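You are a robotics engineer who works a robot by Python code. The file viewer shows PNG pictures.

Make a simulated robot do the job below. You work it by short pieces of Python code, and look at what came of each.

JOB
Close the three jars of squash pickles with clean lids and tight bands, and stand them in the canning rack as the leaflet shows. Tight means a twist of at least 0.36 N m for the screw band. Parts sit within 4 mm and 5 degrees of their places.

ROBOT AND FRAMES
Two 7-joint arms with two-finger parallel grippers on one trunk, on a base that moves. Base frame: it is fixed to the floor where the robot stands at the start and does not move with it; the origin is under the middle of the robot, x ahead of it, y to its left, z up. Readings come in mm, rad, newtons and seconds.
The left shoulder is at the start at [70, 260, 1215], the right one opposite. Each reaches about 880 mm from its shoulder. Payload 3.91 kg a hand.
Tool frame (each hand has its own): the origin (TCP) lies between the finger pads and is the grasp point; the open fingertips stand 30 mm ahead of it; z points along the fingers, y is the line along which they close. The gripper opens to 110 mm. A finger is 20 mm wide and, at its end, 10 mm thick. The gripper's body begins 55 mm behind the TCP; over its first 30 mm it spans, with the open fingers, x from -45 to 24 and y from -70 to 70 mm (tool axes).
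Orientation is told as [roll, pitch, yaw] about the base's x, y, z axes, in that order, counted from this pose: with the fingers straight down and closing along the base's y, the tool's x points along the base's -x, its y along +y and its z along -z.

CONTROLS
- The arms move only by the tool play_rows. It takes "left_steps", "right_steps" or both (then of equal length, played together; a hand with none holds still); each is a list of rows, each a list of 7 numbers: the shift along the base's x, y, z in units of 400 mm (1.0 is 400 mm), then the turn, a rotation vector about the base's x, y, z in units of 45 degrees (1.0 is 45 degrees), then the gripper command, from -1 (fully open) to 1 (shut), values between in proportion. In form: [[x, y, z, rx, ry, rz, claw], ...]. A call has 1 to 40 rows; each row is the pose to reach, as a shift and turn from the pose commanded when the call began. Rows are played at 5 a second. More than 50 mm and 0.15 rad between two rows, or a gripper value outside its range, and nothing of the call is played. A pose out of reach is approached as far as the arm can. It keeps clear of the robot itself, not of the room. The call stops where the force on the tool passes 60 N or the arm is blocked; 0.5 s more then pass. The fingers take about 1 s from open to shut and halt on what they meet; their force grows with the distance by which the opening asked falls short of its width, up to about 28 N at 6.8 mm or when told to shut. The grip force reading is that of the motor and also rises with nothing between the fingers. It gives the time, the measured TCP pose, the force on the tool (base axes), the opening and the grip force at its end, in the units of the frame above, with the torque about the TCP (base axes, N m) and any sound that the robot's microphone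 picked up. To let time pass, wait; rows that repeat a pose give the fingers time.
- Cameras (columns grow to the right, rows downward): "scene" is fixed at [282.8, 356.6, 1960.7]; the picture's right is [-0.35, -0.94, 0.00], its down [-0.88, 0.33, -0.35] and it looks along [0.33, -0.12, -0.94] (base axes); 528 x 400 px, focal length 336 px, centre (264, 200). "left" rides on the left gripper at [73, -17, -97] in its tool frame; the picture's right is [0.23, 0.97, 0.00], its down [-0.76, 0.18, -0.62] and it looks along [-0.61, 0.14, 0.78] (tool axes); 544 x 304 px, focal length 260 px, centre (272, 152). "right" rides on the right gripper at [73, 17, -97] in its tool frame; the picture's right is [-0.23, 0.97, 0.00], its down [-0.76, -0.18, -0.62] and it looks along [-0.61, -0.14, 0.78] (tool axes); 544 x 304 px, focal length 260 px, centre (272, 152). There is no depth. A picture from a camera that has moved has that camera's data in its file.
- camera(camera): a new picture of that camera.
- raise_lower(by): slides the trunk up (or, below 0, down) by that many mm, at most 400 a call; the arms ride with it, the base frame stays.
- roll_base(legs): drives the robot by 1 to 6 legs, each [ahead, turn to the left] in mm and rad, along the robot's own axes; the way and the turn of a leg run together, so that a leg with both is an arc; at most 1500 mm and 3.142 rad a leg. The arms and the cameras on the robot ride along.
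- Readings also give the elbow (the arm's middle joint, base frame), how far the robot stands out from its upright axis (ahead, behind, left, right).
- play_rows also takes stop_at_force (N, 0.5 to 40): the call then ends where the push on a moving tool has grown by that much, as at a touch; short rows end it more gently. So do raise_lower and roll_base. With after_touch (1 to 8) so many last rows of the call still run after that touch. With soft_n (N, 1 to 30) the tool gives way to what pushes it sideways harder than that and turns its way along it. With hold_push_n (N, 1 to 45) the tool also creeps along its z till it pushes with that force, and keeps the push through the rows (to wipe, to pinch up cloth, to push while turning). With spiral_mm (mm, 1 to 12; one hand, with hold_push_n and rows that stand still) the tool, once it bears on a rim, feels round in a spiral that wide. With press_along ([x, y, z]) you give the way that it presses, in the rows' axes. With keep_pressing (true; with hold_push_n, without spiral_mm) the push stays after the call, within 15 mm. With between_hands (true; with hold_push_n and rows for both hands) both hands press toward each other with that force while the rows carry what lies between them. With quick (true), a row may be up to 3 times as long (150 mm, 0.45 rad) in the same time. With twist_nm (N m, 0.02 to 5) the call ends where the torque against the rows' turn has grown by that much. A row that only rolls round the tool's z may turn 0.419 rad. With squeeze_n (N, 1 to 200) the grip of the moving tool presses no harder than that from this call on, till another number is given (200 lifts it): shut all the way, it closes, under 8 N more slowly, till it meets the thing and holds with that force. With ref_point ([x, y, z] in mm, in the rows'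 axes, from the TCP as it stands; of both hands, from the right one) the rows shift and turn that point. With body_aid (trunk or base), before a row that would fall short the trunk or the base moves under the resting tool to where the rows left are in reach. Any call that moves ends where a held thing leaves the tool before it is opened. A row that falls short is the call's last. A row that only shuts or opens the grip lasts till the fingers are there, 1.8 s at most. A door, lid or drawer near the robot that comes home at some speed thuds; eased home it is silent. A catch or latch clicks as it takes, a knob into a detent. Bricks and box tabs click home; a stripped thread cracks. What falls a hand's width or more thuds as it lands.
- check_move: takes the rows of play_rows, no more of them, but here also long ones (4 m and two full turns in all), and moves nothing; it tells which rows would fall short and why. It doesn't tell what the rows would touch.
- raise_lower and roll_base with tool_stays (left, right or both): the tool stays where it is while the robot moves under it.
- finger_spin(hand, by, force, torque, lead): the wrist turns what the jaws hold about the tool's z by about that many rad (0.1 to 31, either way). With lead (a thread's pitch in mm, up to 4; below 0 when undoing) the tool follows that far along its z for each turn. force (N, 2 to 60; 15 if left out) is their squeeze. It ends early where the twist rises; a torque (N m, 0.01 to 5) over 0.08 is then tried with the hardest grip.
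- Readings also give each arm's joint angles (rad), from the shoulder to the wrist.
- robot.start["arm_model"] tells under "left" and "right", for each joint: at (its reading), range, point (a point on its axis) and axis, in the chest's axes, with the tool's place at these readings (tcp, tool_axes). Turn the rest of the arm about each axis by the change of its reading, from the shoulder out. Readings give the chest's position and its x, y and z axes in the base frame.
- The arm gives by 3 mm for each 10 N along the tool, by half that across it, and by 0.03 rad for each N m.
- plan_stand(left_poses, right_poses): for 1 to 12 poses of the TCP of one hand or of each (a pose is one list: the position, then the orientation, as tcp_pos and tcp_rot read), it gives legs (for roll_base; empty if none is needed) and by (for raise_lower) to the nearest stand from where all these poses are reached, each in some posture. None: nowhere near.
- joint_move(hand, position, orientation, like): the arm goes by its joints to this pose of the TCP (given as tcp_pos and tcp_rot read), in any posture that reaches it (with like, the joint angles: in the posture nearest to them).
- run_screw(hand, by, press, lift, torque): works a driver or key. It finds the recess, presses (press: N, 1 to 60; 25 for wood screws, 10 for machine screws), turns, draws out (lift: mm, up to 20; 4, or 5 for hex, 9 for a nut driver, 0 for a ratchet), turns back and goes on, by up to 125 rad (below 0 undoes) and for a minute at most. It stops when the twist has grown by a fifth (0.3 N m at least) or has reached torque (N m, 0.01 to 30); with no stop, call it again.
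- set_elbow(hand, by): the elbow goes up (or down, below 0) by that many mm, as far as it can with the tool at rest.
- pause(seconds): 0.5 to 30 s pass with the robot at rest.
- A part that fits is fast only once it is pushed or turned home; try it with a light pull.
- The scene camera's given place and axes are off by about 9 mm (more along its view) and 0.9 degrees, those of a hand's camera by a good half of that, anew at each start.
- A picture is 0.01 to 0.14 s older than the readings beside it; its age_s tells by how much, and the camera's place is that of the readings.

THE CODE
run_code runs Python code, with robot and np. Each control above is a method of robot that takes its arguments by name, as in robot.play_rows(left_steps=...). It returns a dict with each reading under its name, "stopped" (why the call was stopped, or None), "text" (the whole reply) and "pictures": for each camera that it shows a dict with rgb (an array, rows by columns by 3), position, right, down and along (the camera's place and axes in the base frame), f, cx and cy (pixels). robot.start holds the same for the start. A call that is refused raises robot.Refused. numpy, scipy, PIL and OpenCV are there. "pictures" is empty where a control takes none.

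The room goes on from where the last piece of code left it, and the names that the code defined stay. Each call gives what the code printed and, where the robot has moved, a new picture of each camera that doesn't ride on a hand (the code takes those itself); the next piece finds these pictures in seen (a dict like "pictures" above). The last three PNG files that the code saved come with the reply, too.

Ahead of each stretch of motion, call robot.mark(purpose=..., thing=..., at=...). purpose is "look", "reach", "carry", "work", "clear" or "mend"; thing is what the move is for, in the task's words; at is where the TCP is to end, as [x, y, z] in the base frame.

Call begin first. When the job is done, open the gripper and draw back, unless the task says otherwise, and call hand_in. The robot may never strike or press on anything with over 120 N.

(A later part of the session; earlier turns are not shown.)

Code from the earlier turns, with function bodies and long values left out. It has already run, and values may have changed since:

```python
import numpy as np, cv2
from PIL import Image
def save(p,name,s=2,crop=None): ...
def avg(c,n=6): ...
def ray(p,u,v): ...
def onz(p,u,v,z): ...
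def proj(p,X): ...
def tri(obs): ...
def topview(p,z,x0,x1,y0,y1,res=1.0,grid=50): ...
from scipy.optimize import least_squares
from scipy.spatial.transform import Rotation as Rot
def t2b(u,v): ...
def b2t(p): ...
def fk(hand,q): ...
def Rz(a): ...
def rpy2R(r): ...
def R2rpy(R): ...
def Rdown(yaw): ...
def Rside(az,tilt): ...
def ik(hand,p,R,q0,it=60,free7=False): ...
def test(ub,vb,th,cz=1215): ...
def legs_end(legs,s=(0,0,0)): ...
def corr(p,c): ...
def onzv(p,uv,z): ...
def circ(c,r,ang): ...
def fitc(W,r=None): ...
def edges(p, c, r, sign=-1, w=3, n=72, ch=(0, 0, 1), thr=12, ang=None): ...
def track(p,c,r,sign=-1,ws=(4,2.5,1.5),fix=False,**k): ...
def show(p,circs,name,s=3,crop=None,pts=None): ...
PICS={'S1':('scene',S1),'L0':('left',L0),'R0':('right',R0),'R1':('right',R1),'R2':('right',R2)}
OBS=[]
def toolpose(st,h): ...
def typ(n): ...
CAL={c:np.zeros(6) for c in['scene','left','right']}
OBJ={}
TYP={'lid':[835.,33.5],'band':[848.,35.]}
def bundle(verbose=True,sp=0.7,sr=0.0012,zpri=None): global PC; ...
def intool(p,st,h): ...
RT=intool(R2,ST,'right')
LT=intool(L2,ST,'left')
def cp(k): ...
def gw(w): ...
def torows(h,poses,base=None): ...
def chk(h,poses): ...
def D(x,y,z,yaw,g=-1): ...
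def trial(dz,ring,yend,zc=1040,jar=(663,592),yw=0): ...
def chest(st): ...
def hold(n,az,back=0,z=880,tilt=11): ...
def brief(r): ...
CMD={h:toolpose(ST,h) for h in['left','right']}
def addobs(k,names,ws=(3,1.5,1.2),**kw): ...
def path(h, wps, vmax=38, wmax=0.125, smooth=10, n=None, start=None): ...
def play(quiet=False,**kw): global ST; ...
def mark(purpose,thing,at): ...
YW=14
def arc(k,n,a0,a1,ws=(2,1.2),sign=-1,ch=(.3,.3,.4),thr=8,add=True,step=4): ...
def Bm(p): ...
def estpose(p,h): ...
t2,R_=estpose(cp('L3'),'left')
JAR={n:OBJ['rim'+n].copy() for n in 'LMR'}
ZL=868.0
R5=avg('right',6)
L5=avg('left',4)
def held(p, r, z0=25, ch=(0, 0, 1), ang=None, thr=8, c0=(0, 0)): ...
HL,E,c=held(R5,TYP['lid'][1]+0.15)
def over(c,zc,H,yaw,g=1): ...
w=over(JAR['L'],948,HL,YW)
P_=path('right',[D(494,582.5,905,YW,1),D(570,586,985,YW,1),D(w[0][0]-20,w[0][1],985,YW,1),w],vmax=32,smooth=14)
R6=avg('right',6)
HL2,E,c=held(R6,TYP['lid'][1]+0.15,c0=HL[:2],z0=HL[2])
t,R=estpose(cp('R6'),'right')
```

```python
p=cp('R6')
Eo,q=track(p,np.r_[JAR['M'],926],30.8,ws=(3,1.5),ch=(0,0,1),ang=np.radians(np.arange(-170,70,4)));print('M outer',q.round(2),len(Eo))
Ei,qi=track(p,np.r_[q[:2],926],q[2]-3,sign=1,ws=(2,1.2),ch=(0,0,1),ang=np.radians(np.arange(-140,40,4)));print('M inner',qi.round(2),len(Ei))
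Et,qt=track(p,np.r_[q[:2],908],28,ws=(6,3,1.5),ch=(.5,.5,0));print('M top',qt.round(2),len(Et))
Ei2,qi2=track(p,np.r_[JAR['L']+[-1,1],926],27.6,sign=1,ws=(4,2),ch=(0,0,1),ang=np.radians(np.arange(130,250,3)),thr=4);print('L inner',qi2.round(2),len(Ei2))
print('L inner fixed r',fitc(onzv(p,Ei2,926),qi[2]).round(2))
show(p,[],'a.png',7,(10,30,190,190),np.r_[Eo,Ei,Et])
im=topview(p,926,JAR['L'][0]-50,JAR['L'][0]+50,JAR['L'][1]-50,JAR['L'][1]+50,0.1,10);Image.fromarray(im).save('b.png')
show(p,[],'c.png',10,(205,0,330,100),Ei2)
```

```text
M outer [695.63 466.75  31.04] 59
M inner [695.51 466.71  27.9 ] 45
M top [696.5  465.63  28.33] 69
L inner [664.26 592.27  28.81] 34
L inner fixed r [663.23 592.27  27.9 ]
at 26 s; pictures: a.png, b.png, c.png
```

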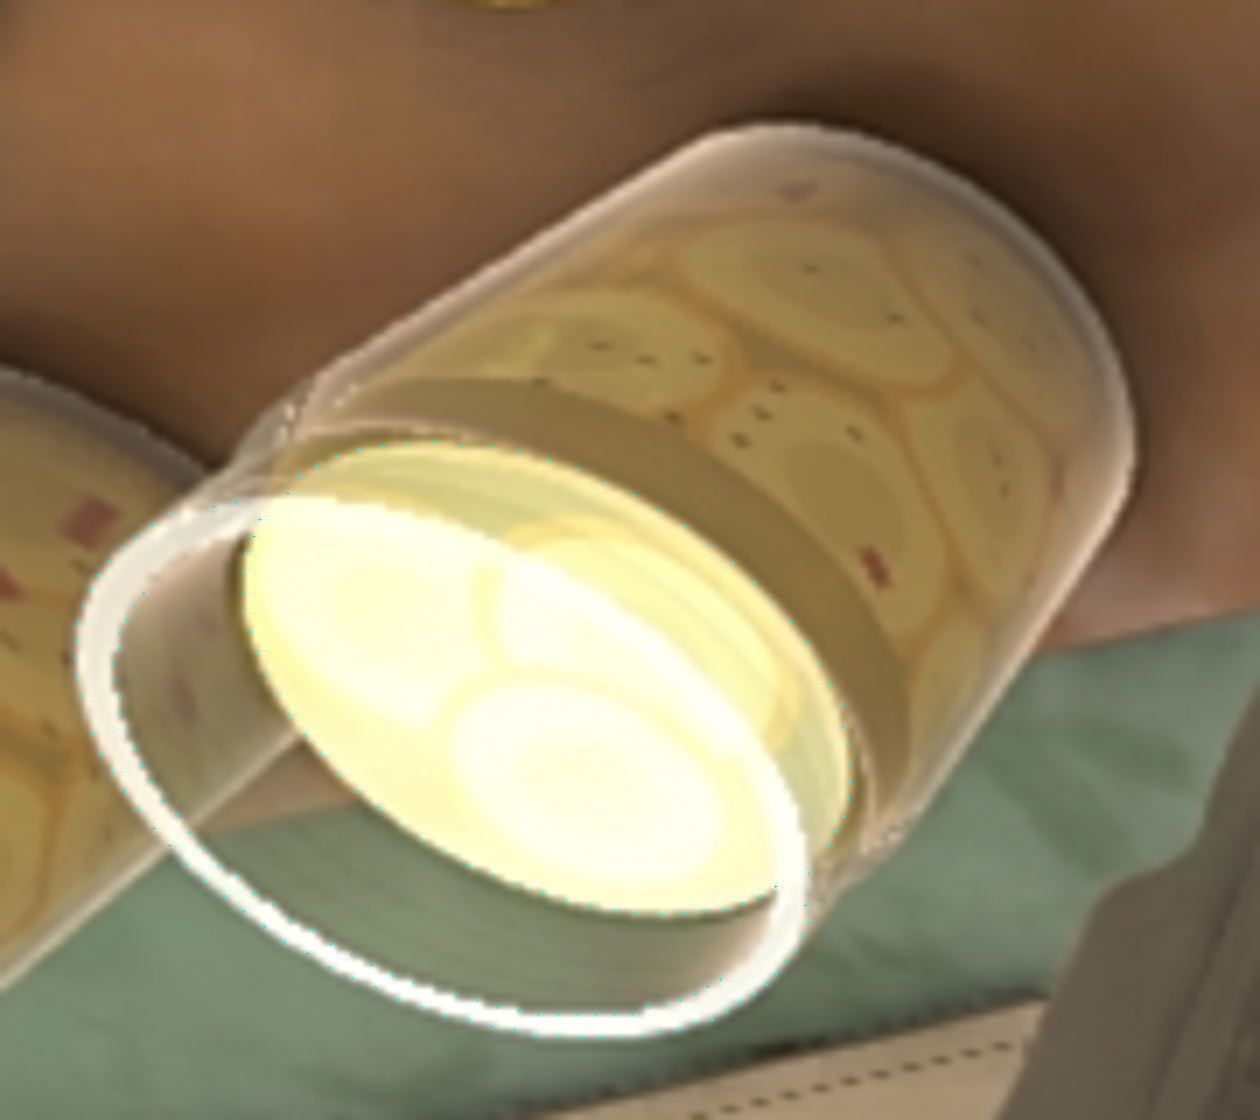

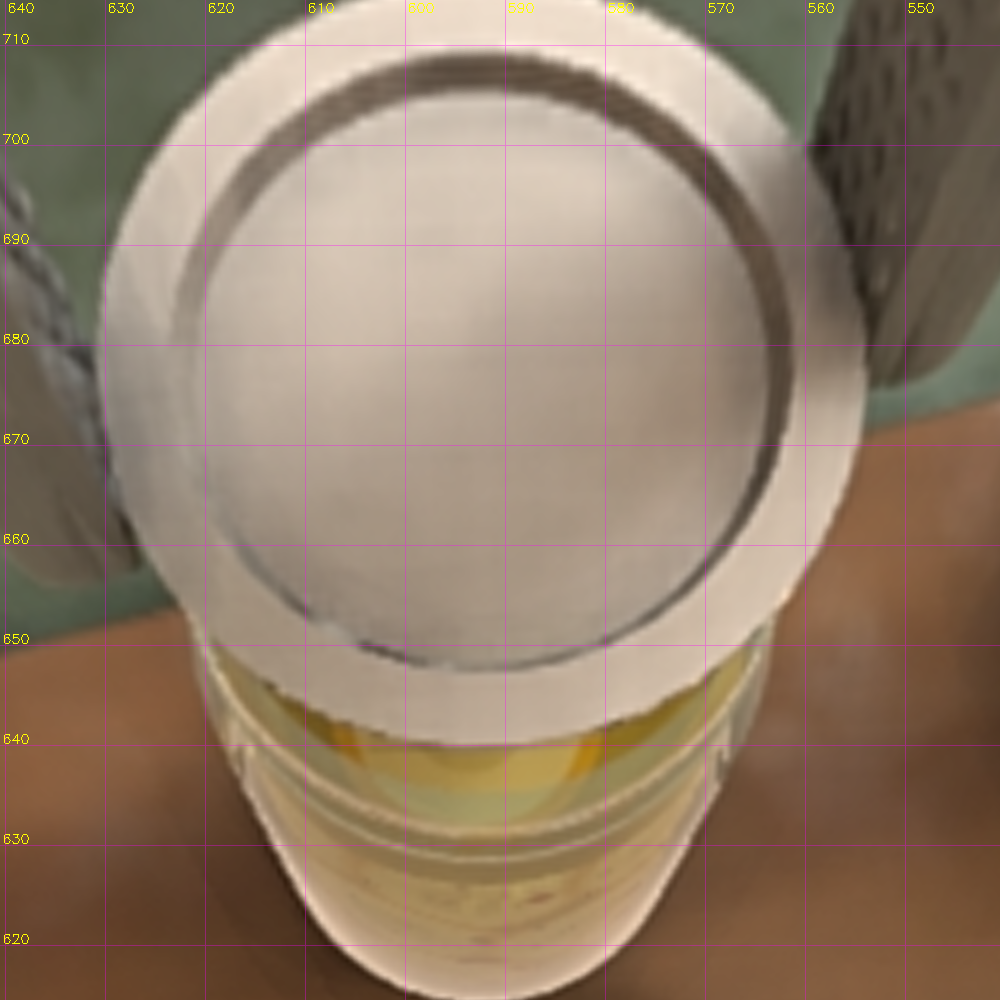

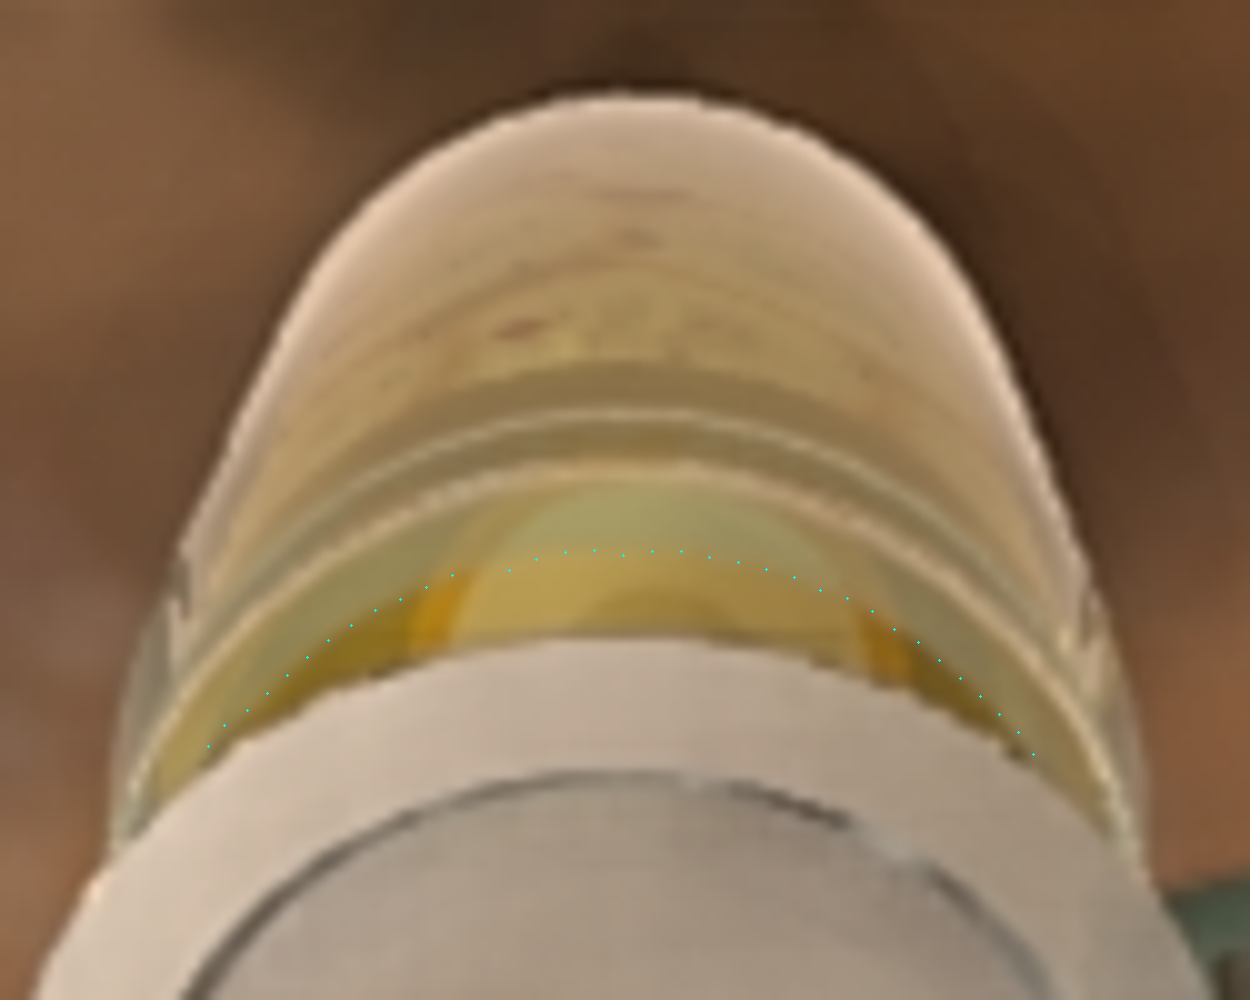

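```python
lidw=t+R@HL2;d=np.array([663.5,592.2])-lidw[:2];print(lidw,d)
p0,R0_=CMD['right'];Rl=Rot.from_rotvec([-0.003,-0.001,0]).as_matrix()@R0_
mark('carry','clean lid',[p0[0]+d[0],p0[1]+d[1],950])
tg=lambda dz:(p0+[d[0],d[1],dz],Rl,1)
play(right=[tg(-5),tg(-11),tg(-16),tg(-19),tg(-21),tg(-23),tg(-24)],stop_at_force=3)
R7=avg('right',6);L7=avg('left',4)
HL3,E,c=held(R7,TYP['lid'][1]+0.15,c0=HL[:2],z0=HL[2])
save(R7,'a.png',6,(170,10,380,190));save(L7,'b.png',7,(270,0,420,110))
```

```text
[664.53153427 592.43522919 948.43692138] [-1.03153427 -0.23522919]
clock: 27.8
left_tcp_pos: [500.9, 760.6, 934.9]
left_tcp_rot: [0.001, 1.38, 2.622]
left_wrist_force: [0.6, -0.3, -0.4]
left_wrist_torque: [-0.01, 0.0, -0.01]
left_gripper_width: 109.9
left_grasp_force: 0.0
left_joint angles: [0.906, 0.663, -1.395, 1.141, -0.197, 0.744, -2.283]
left_elbow: [83.2, 760.3, 1123.0]
right_tcp_pos: [667.7, 591.2, 957.9]
right_tcp_rot: [0.003, 0.001, 0.244]
right_wrist_force: [0.3, 0.5, 0.2]
right_wrist_torque: [-0.01, -0.01, 0.02]
right_gripper_width: 63.4
right_grasp_force: 8.2
right_joint angles: [1.642, -0.108, -2.285, 0.965, -0.977, 0.449, -3.011]
right_elbow: [628.4, 367.4, 1321.3]
right joints allow a turn about the tool's z of: [6.283, -0.175]
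chest position: [170.9, 206.0, 1314.0]
stops so far: 1
stopped in row 4 (right hand): the force on the tool changed by as much as was asked; the commanded pose now lies on the row's line, as far along as the tool got
held [ 2.72 -0.25 23.44] rms 0.1 78
at 28 s; pictures: scene, a.png, b.png
```

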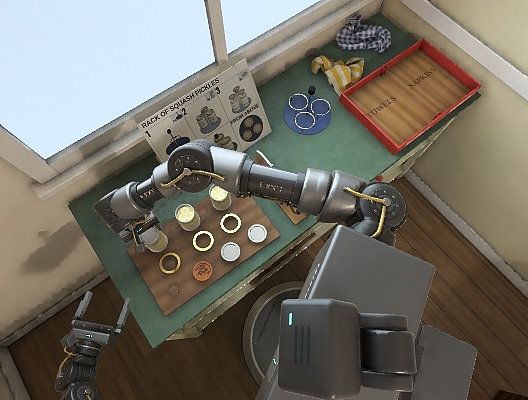

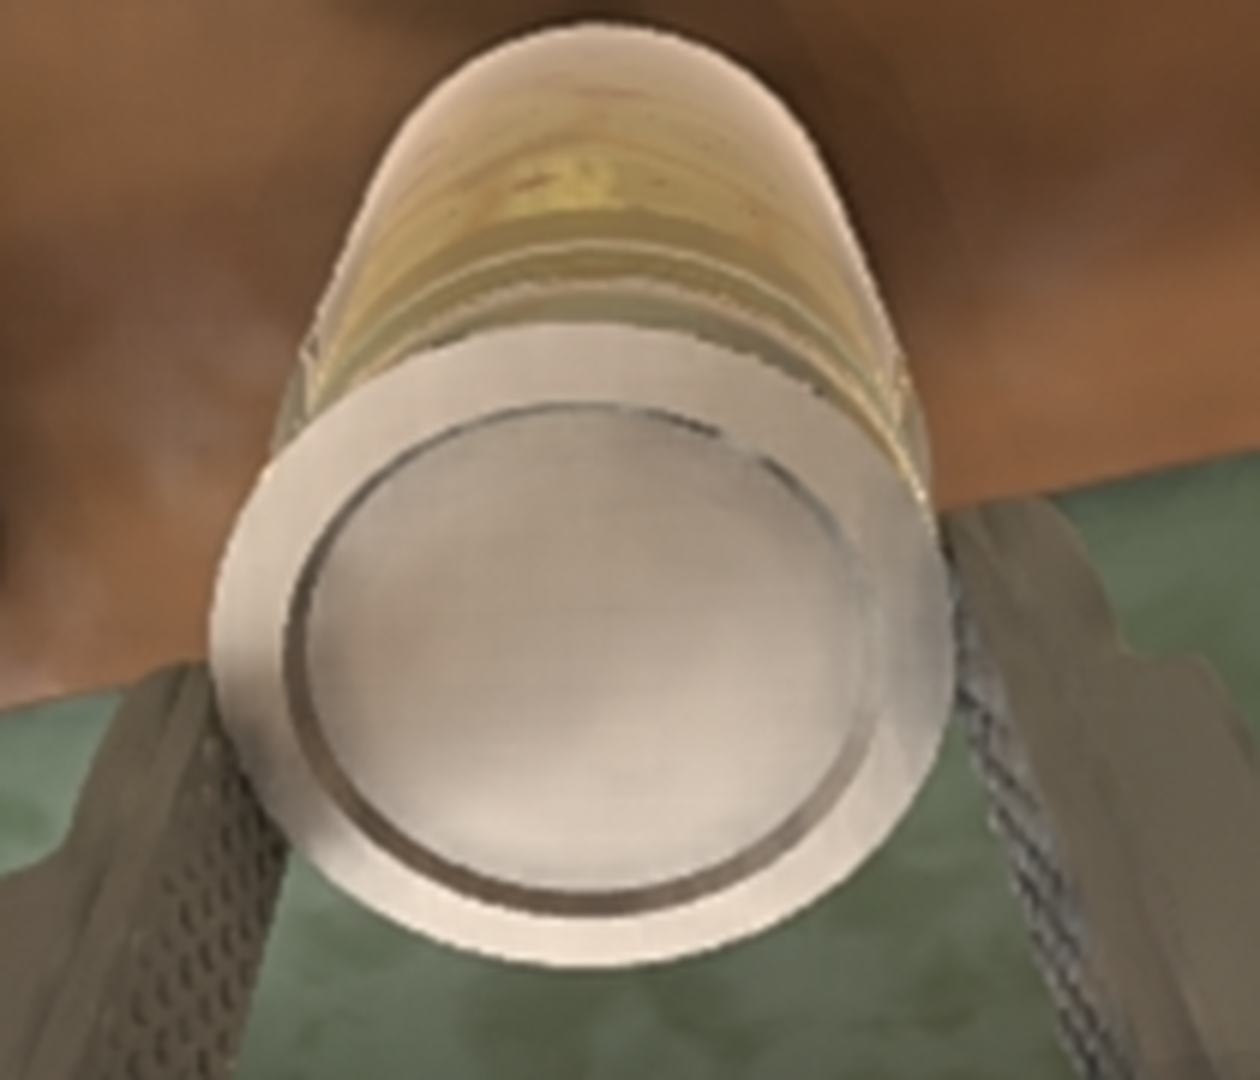

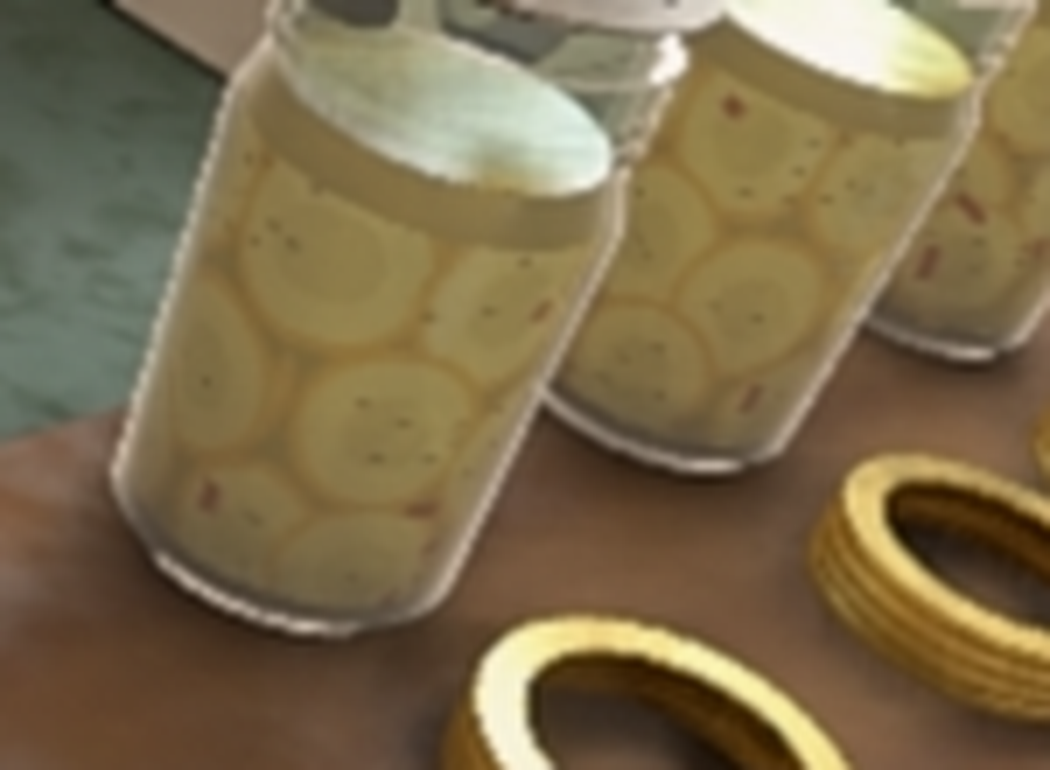

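```python
def toolcam(p,h='right'):
    c=dict(corr({'right':RT,'left':LT}[h],CAL[h]));c['rgb']=p['rgb'];return c
def ridge(c,cen,r,a0,a1,w=3):
    Ea,qa=track(c,cen,r+0.3,sign=-1,ws=(w,1.5),ch=(0,0,1),ang=np.radians(np.arange(a0,a1,2)),thr=4,fix=True)
    return Ea,qa
c=toolcam(R7)
im=topview(c,31,-45,60,-50,50,0.1,10);Image.fromarray(im).save('a.png')
c6=toolcam(R6)
im=topview(c6,45.8,-45,60,-50,50,0.1,10);Image.fromarray(im).save('b.png')
t7,R7_=estpose(corr(R7,CAL['right']),'right');print(t7.round(1))
print('jar in tool from R6',R.T@(np.r_[663.5,592.2,926]-t))
```

```text
[666.1 592.6 957.4]
jar in tool from R6 [ 3.79411848 -0.32456599 45.83838229]
at 28 s; pictures: a.png, b.png
```

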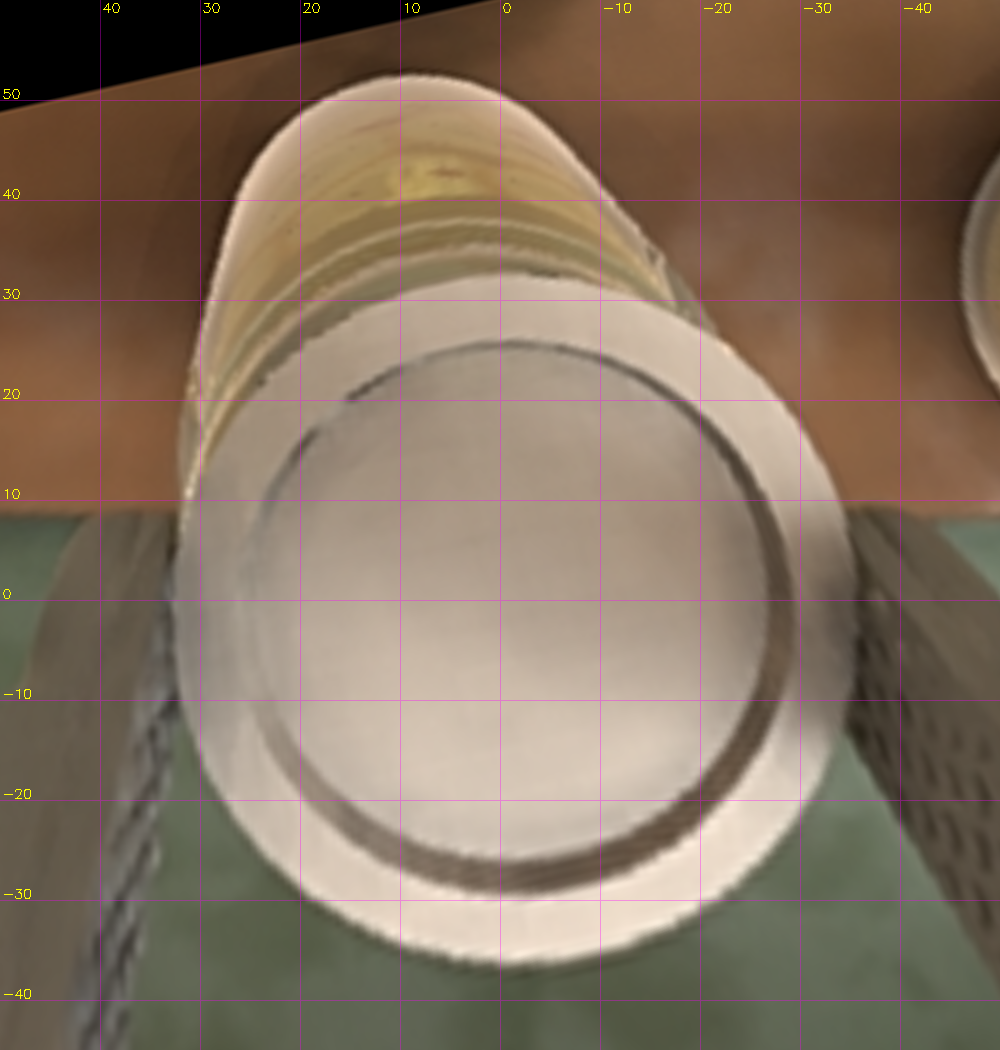

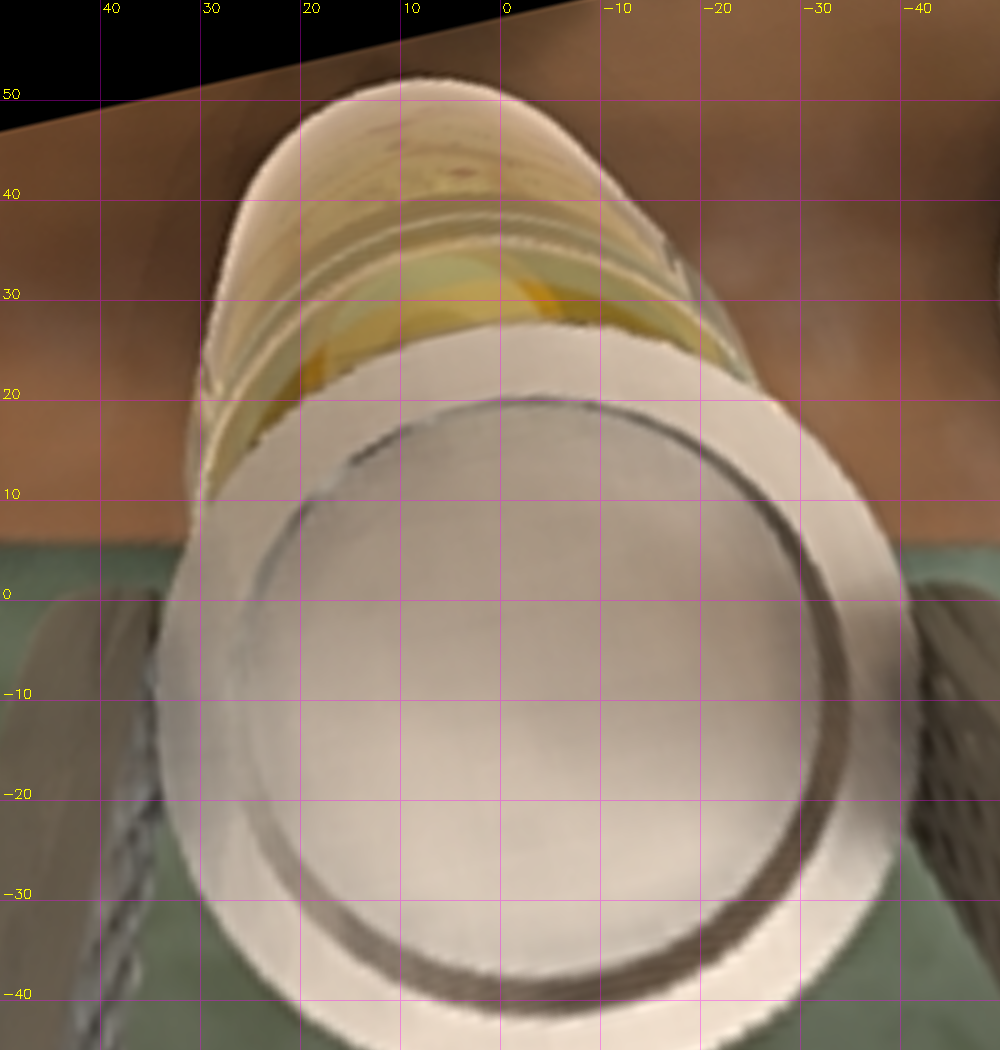

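```python
p0,R0_=CMD['right'];d=R0_@np.array([0.1,0.75,0])
mark('carry','clean lid',[p0[0]+d[0],p0[1]+d[1],950.5])
tg=lambda dz:(p0+[d[0],d[1],dz],R0_,1)
play(right=[tg(0),tg(-2),tg(-4),tg(-6),tg(-8),tg(-10)],stop_at_force=3)
R8=avg('right',6);L8=avg('left',4)
HL3,E,c=held(R8,TYP['lid'][1]+0.15,c0=HL[:2],z0=HL[2])
save(R8,'a.png',6,(170,10,380,190));save(L8,'b.png',7,(270,0,420,110))
```

```text
clock: 29.4
left_tcp_pos: [500.8, 760.4, 935.2]
left_tcp_rot: [-0.001, 1.38, 2.618]
left_wrist_force: [-0.2, -0.4, -0.8]
left_wrist_torque: [0.01, 0.01, 0.0]
left_gripper_width: 109.9
left_grasp_force: 0.0
left_joint angles: [0.906, 0.663, -1.395, 1.141, -0.197, 0.744, -2.285]
left_elbow: [83.2, 760.3, 1123.0]
right_tcp_pos: [667.5, 591.6, 949.7]
right_tcp_rot: [0.003, 0.001, 0.244]
right_wrist_force: [1.0, -0.9, 1.8]
right_wrist_torque: [0.06, 0.03, 0.0]
right_gripper_width: 63.4
right_grasp_force: 8.6
right_joint angles: [1.625, -0.117, -2.295, 0.944, -0.969, 0.45, -3.014]
right_elbow: [629.1, 369.6, 1313.5]
right joints allow a turn about the tool's z of: [6.283, -0.175]
chest position: [170.7, 205.6, 1314.1]
stops so far: 1
held [ 2.88 -0.18 23.22] rms 0.12 78
at 29 s; pictures: scene, a.png, b.png
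```

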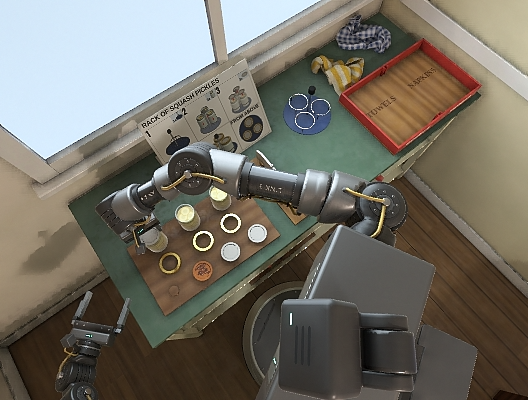

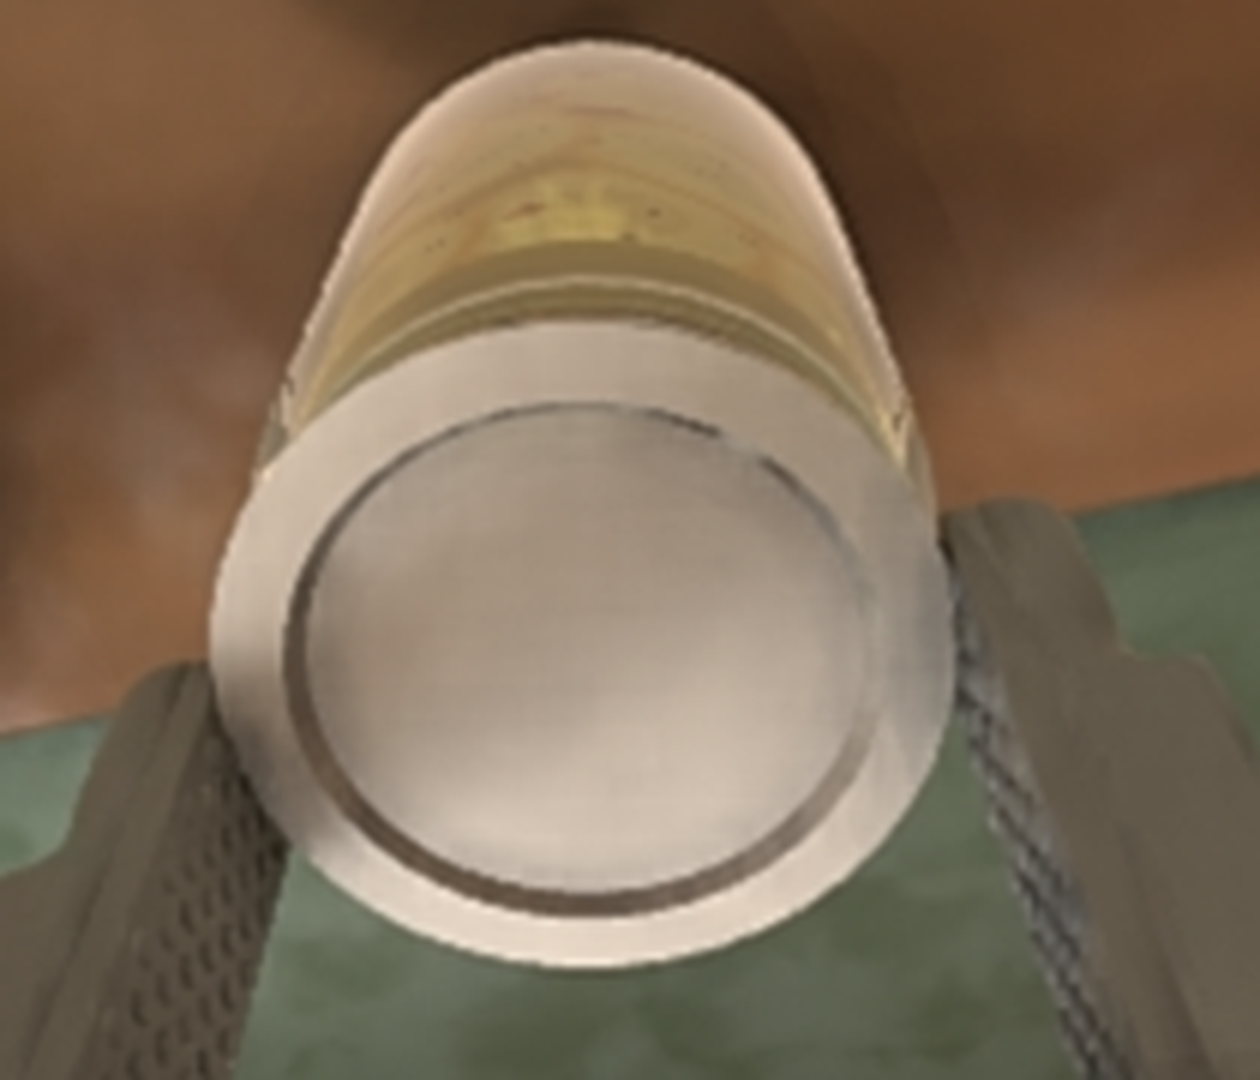

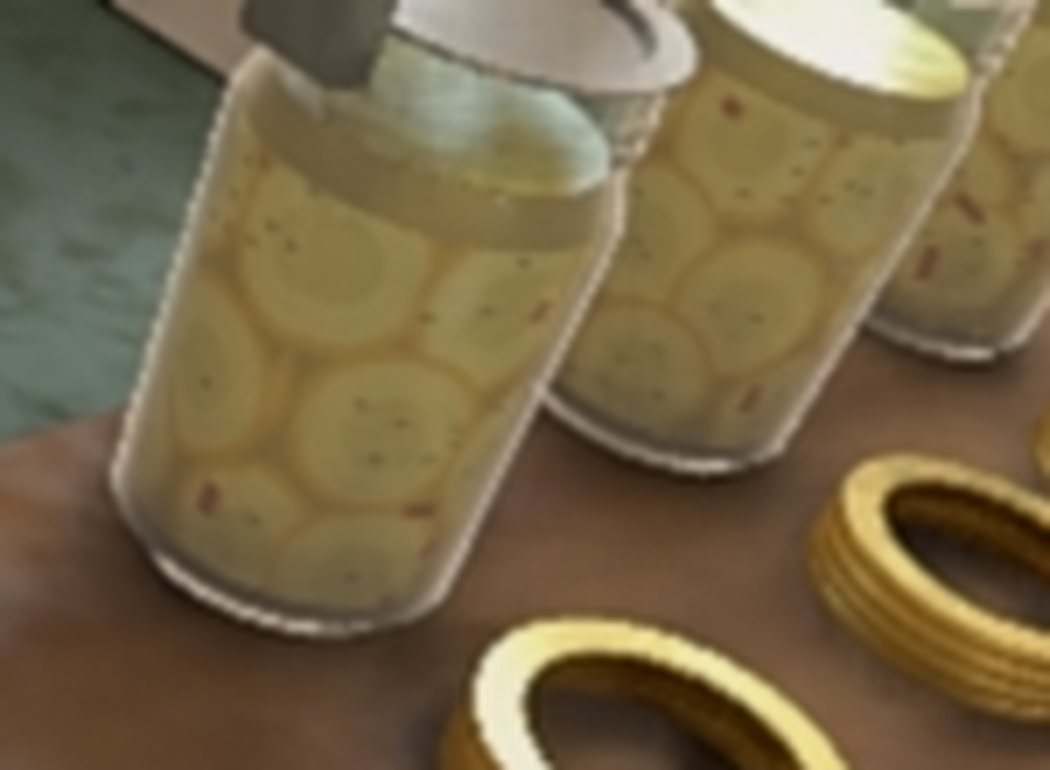

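```python
CMD['right']=(np.array([667.2,591.5,948.5]),Rdown(np.radians(YW)))
p0,R0_=CMD['right']
mark('clear','clean lid',p0+[0,0,25])
play(right=[(p0,R0_,gw(78))],quiet=True)
ZB=861.5
mark('reach','screw band',[*OBJ['bandL'],ZB])
P_=path('right',[D(p0[0]-2,p0[1],982,YW,gw(84)),D(OBJ['bandL'][0]+4,OBJ['bandL'][1]+1,975,YW,gw(86)),D(*OBJ['bandL'],895,YW,gw(86))],vmax=28,smooth=10);print(len(P_))
play(right=P_)
R9=avg('right',6);PICS['R9']=('right',R9);L9=avg('left',4)
def locate(p,n,ws=(6,2.5,1.5),ang=None):
    c=corr(p,CAL['right']);z,r=TYP[typ(n)]
    E,q=track(c,np.r_[OBJ[n],z],r,ws=ws,ch=(0,0,1) if typ(n)=='lid' else (0,.6,.4),ang=ang)
    s=least_squares(lambda x:np.linalg.norm(onzv(c,E,x[2])[:,:2]-x[:2],axis=1)-r-0.15,[q[0],q[1],z],loss='soft_l1',f_scale=0.3)
    t,R=estpose(c,'right');tt=t-np.r_[q[:2]-OBJ[n],0]
    print(n,'seen',q.round(1),'free z',s.x.round(1),len(E),'tcp est',t.round(1),'->',tt.round(1),'cmd',CMD['right'][0].round(1),R2rpy(R).round(3));return tt,E,c
tt,E,c=locate(R9,'bandL')
show(c,[],'a.png',3,None,E);save(L9,'b.png',2)
```

```text
10
clock: 32.4
left_tcp_pos: [500.9, 760.7, 935.0]
left_tcp_rot: [-0.001, 1.38, 2.62]
left_wrist_force: [0.1, 1.0, -0.2]
left_wrist_torque: [0.01, -0.01, 0.0]
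left_gripper_width: 109.9
left_grasp_force: 0.1
left_joint angles: [0.906, 0.663, -1.395, 1.141, -0.197, 0.744, -2.283]
left_elbow: [83.2, 760.3, 1123.0]
right_tcp_pos: [576.6, 570.3, 895.7]
right_tcp_rot: [-0.004, 0.002, 0.246]
right_wrist_force: [0.3, -0.1, 0.2]
right_wrist_torque: [0.02, 0.0, 0.01]
right_gripper_width: 85.5
right_grasp_force: 0.0
right_joint angles: [1.55, -0.129, -2.225, 1.196, -0.951, 0.206, -2.801]
right_elbow: [619.9, 373.9, 1286.0]
right joints allow a turn about the tool's z of: [6.109, -0.349]
chest position: [171.0, 205.9, 1314.1]
stops so far: 1
bandL seen [578.6 568.9  34.6] free z [579.  568.9 842.1] 69 tcp est [576.7 569.1 895.7] -> [577.2 569.3 895.7] cmd [579.1 569.2 895. ] [-0.004 -0.002  0.247]
at 32 s; pictures: scene, a.png, b.png
```

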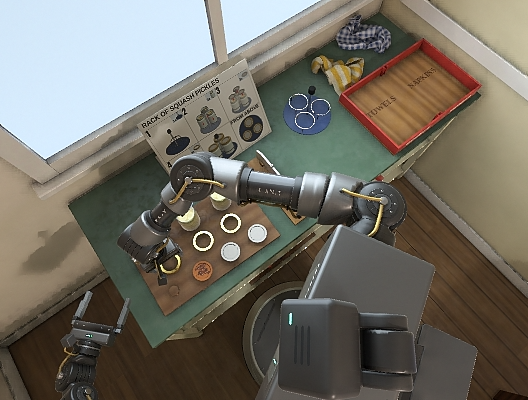

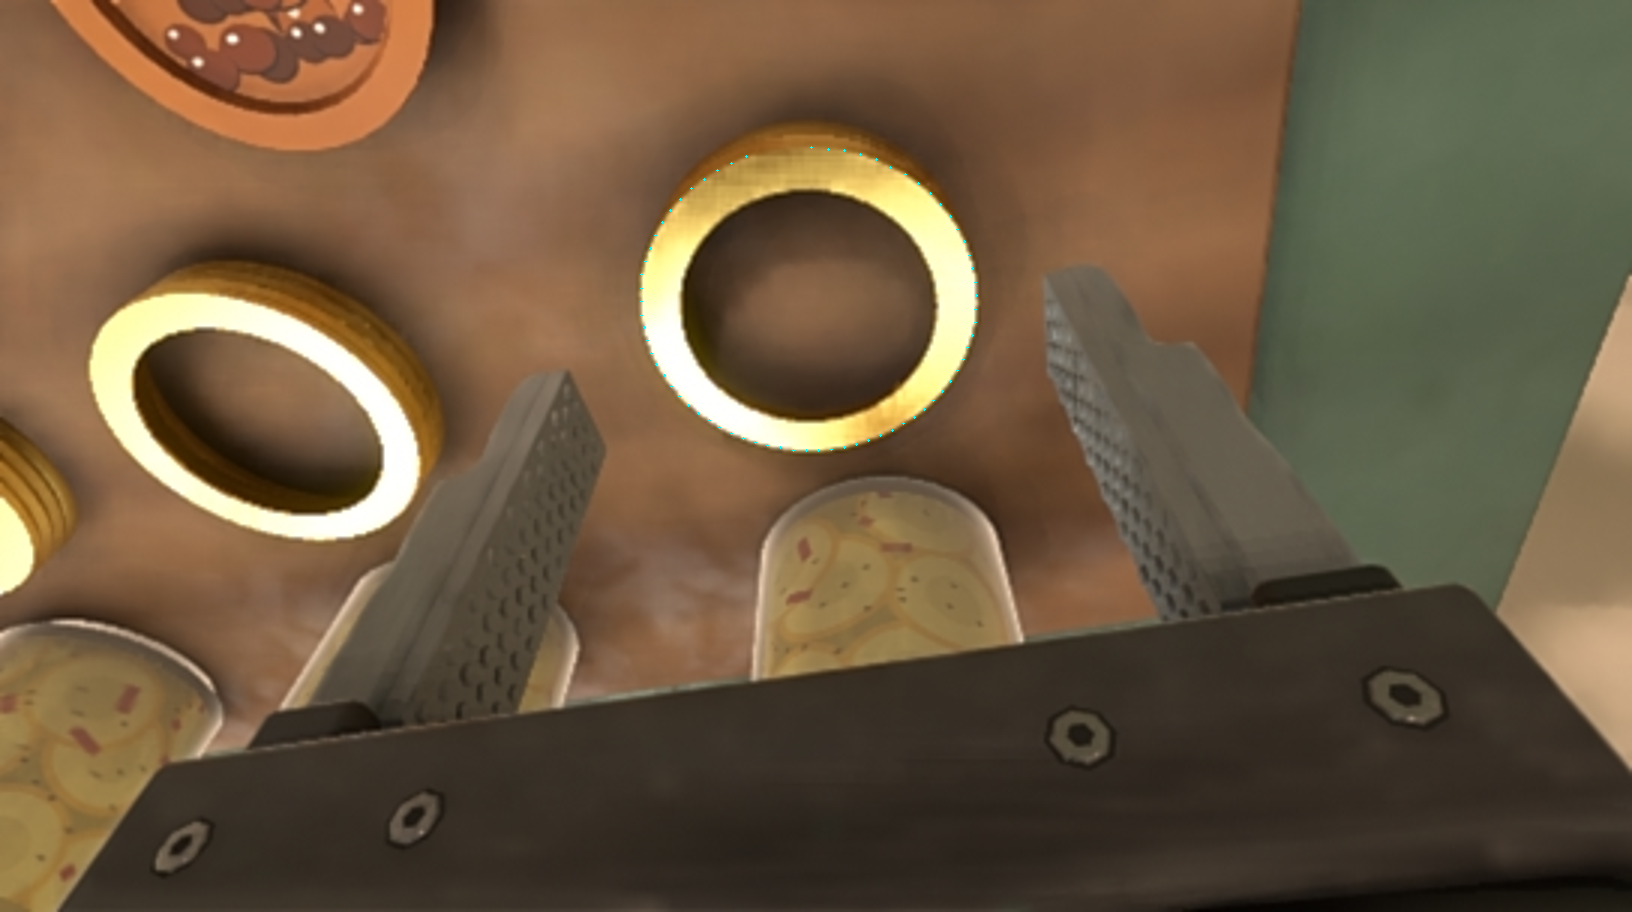

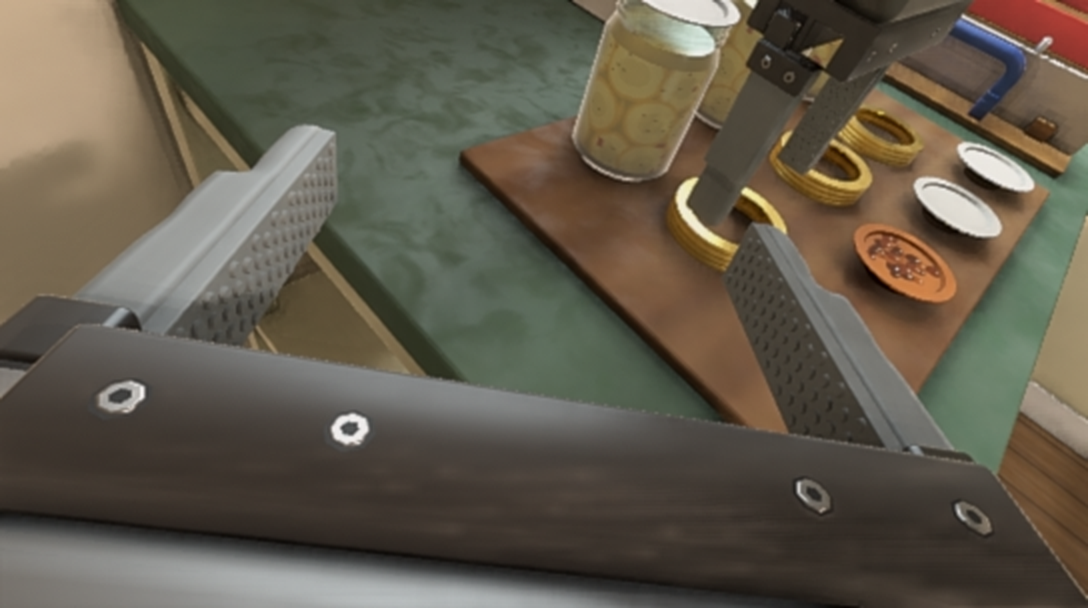

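```python
b=OBJ['bandL']+[0.6,0]
mark('reach','screw band',[*b,ZB])
P_=path('right',[D(*b,ZB,YW,gw(80))],vmax=20)
play(right=P_+[D(*b,ZB,YW,1)],squeeze_n=200)
R10=avg('right',6)
def heldband(p,c0=(0,0),z0=18.5):
    c=toolcam(p);ang=np.radians(np.r_[np.arange(-64,65,3),np.arange(120,241,3)])
    Ei,qi=track(c,[*c0,z0],26.3,sign=1,ws=(9,4,2),ch=(.4,.6,0),n=90)
    Eo,qo=track(c,[*qi[:2],z0],qi[2]*34.8/26.3,ws=(3,1.5),ch=(0,.6,.4),ang=ang)
    print('inner',qi.round(2),len(Ei),'outer',qo.round(2),len(Eo))
    s=least_squares(lambda x:np.linalg.norm(onzv(c,Ei,x[2])[:,:2]-x[:2],axis=1)-RBI,[qi[0],qi[1],z0],loss='soft_l1',f_scale=0.3)
    print('band',s.x.round(2));return s.x,np.r_[Ei,Eo],c
Ei,qi=track(corr(R9,CAL['right']),[578.6,568.9,842.9],26.3,sign=1,ws=(4,2),ch=(.4,.6,0));print(qi);RBI=qi[2]
HB,E,c=heldband(R10)
show(c,[],'a.png',3,None,E)
```

```text
clock: 34.5
left_tcp_pos: [500.9, 760.5, 935.0]
left_tcp_rot: [-0.001, 1.38, 2.62]
left_wrist_force: [0.0, 0.1, 0.3]
left_wrist_torque: [0.01, 0.0, -0.04]
left_gripper_width: 109.9
left_grasp_force: 0.1
left_joint angles: [0.906, 0.663, -1.395, 1.141, -0.197, 0.744, -2.285]
left_elbow: [83.2, 760.3, 1123.0]
right_tcp_pos: [580.1, 569.7, 863.5]
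right_tcp_rot: [0.004, 0.005, 0.242]
right_wrist_force: [1.1, -0.5, 1.1]
right_wrist_torque: [0.04, 0.02, -0.03]
right_gripper_width: 70.6
right_grasp_force: 27.4
right_joint angles: [1.48, -0.15, -2.264, 1.107, -0.909, 0.206, -2.836]
right_elbow: [614.7, 374.9, 1259.4]
right joints allow a turn about the tool's z of: [6.283, -0.349]
chest position: [170.9, 205.8, 1314.1]
stops so far: 1
[578.35444115 568.98009448  26.53449432]
inner [ 0.61  0.1  26.4 ] 90 outer [ 0.3  -0.1  34.34] 64
band [ 0.24  0.   19.07]
at 35 s; pictures: scene, a.png
```

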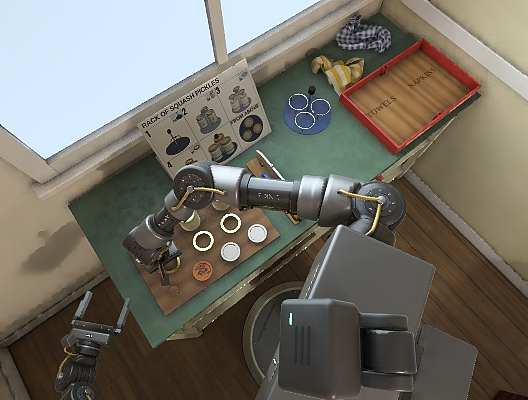

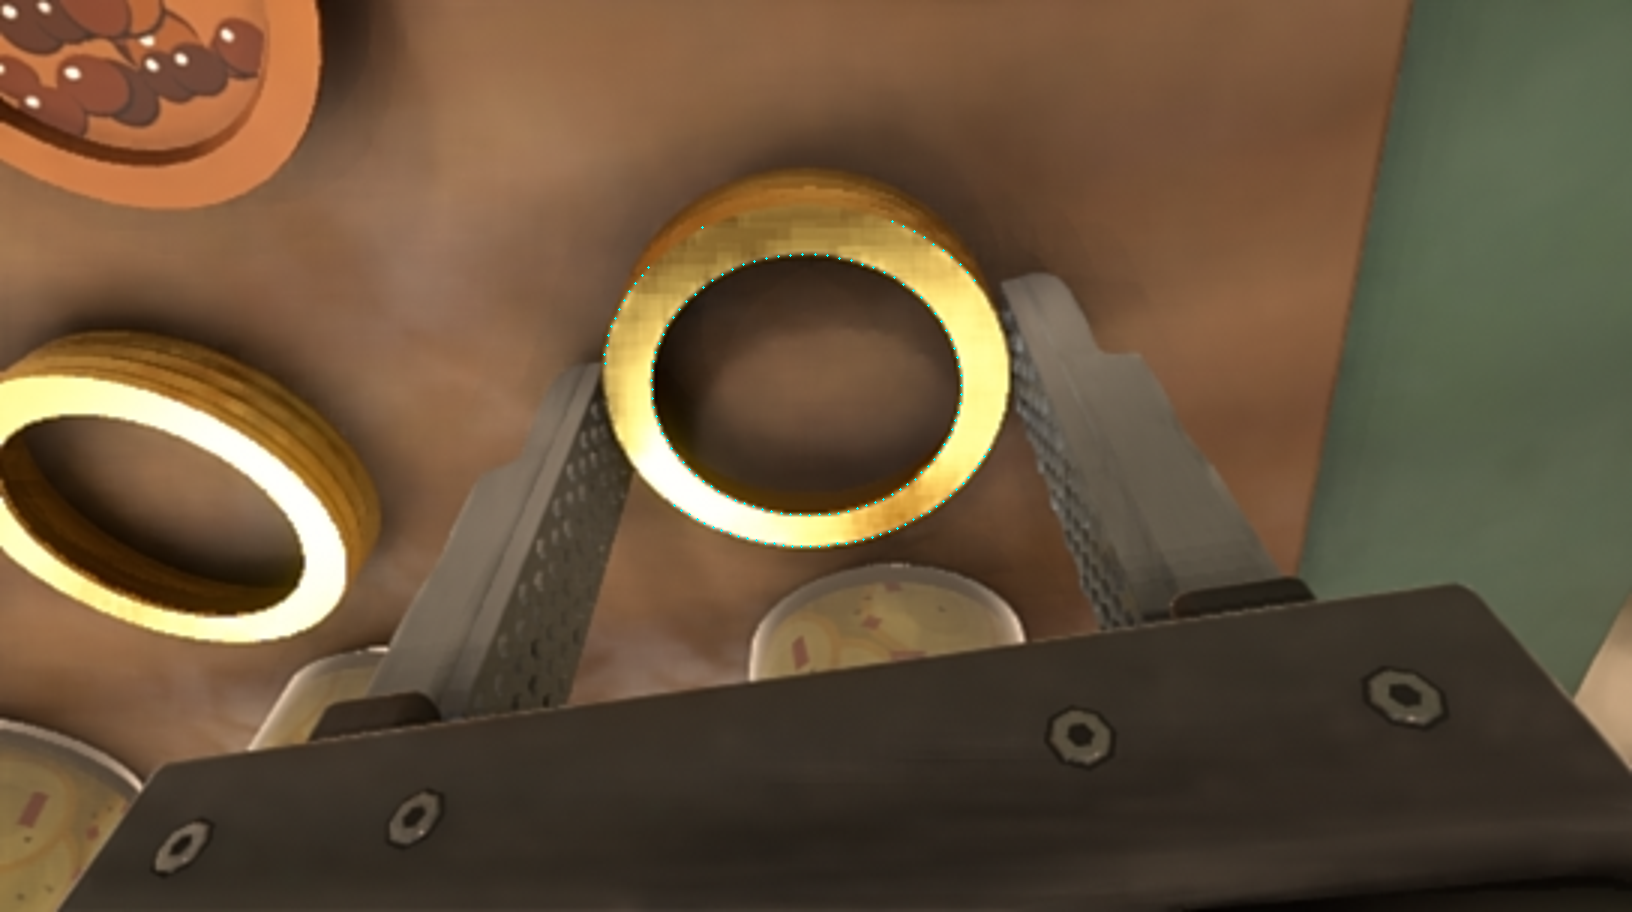

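```python
AZ=dict(L=-20,M=-27,R=-20)
mark('carry','screw band',[*JAR['L'],976])
Pr=path('right',[D(*b,940,YW,1),D(b[0]+20,b[1]+5,992,YW,1),D(JAR['L'][0]-8,JAR['L'][1]-2,995,YW,1),D(*JAR['L'],976,YW,1)],vmax=26,smooth=12)
ph,Rh=hold('L',AZ['L'],back=50);ph2,_=hold('L',AZ['L'],back=125)
Pl=path('left',[(ph2+[0,5,5],Rh,-1),(ph,Rh,-1)],vmax=24,smooth=25)
Pl=[(*CMD['left'],-1)]*3+Pl;print(len(Pr),len(Pl))
n=max(len(Pr),len(Pl));Pr+=[Pr[-1]]*(n-len(Pr));Pl+=[Pl[-1]]*(n-len(Pl))
print(robot.check_move(left_steps=torows('left',Pl),right_steps=torows('right',Pr))['text'])
play(left=Pl,right=Pr)
R11=avg('right',6);L11=avg('left',6)
save(R11,'a.png',3);show(corr(L11,CAL['left']),[(np.r_[JAR['L'],z],33) for z in(832,870,903)],'b.png',3)
```

```text
11 14
every row is in reach
clock: 37.7
left_tcp_pos: [604.6, 614.3, 892.8]
left_tcp_rot: [0.0, 1.378, 2.789]
left_wrist_force: [-0.5, 0.9, -1.9]
left_wrist_torque: [-0.05, 0.01, 0.02]
left_gripper_width: 109.9
left_grasp_force: 0.0
left_joint angles: [0.742, 0.391, -1.358, 1.257, -0.021, 0.248, -2.328]
left_elbow: [143.4, 697.1, 1054.8]
right_tcp_pos: [664.7, 590.6, 975.9]
right_tcp_rot: [0.004, 0.005, 0.242]
right_wrist_force: [0.4, -0.7, 0.1]
right_wrist_torque: [0.0, -0.02, 0.0]
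right_gripper_width: 70.6
right_grasp_force: 28.0
right_joint angles: [1.684, -0.099, -2.278, 1.012, -0.984, 0.463, -2.985]
right_elbow: [627.4, 365.0, 1337.8]
left joints allow a turn about the tool's z of: [1.396, -6.283]
right joints allow a turn about the tool's z of: [6.283, -0.175]
chest position: [171.0, 205.8, 1314.0]
stops so far: 1
at 38 s; pictures: scene, a.png, b.png
```

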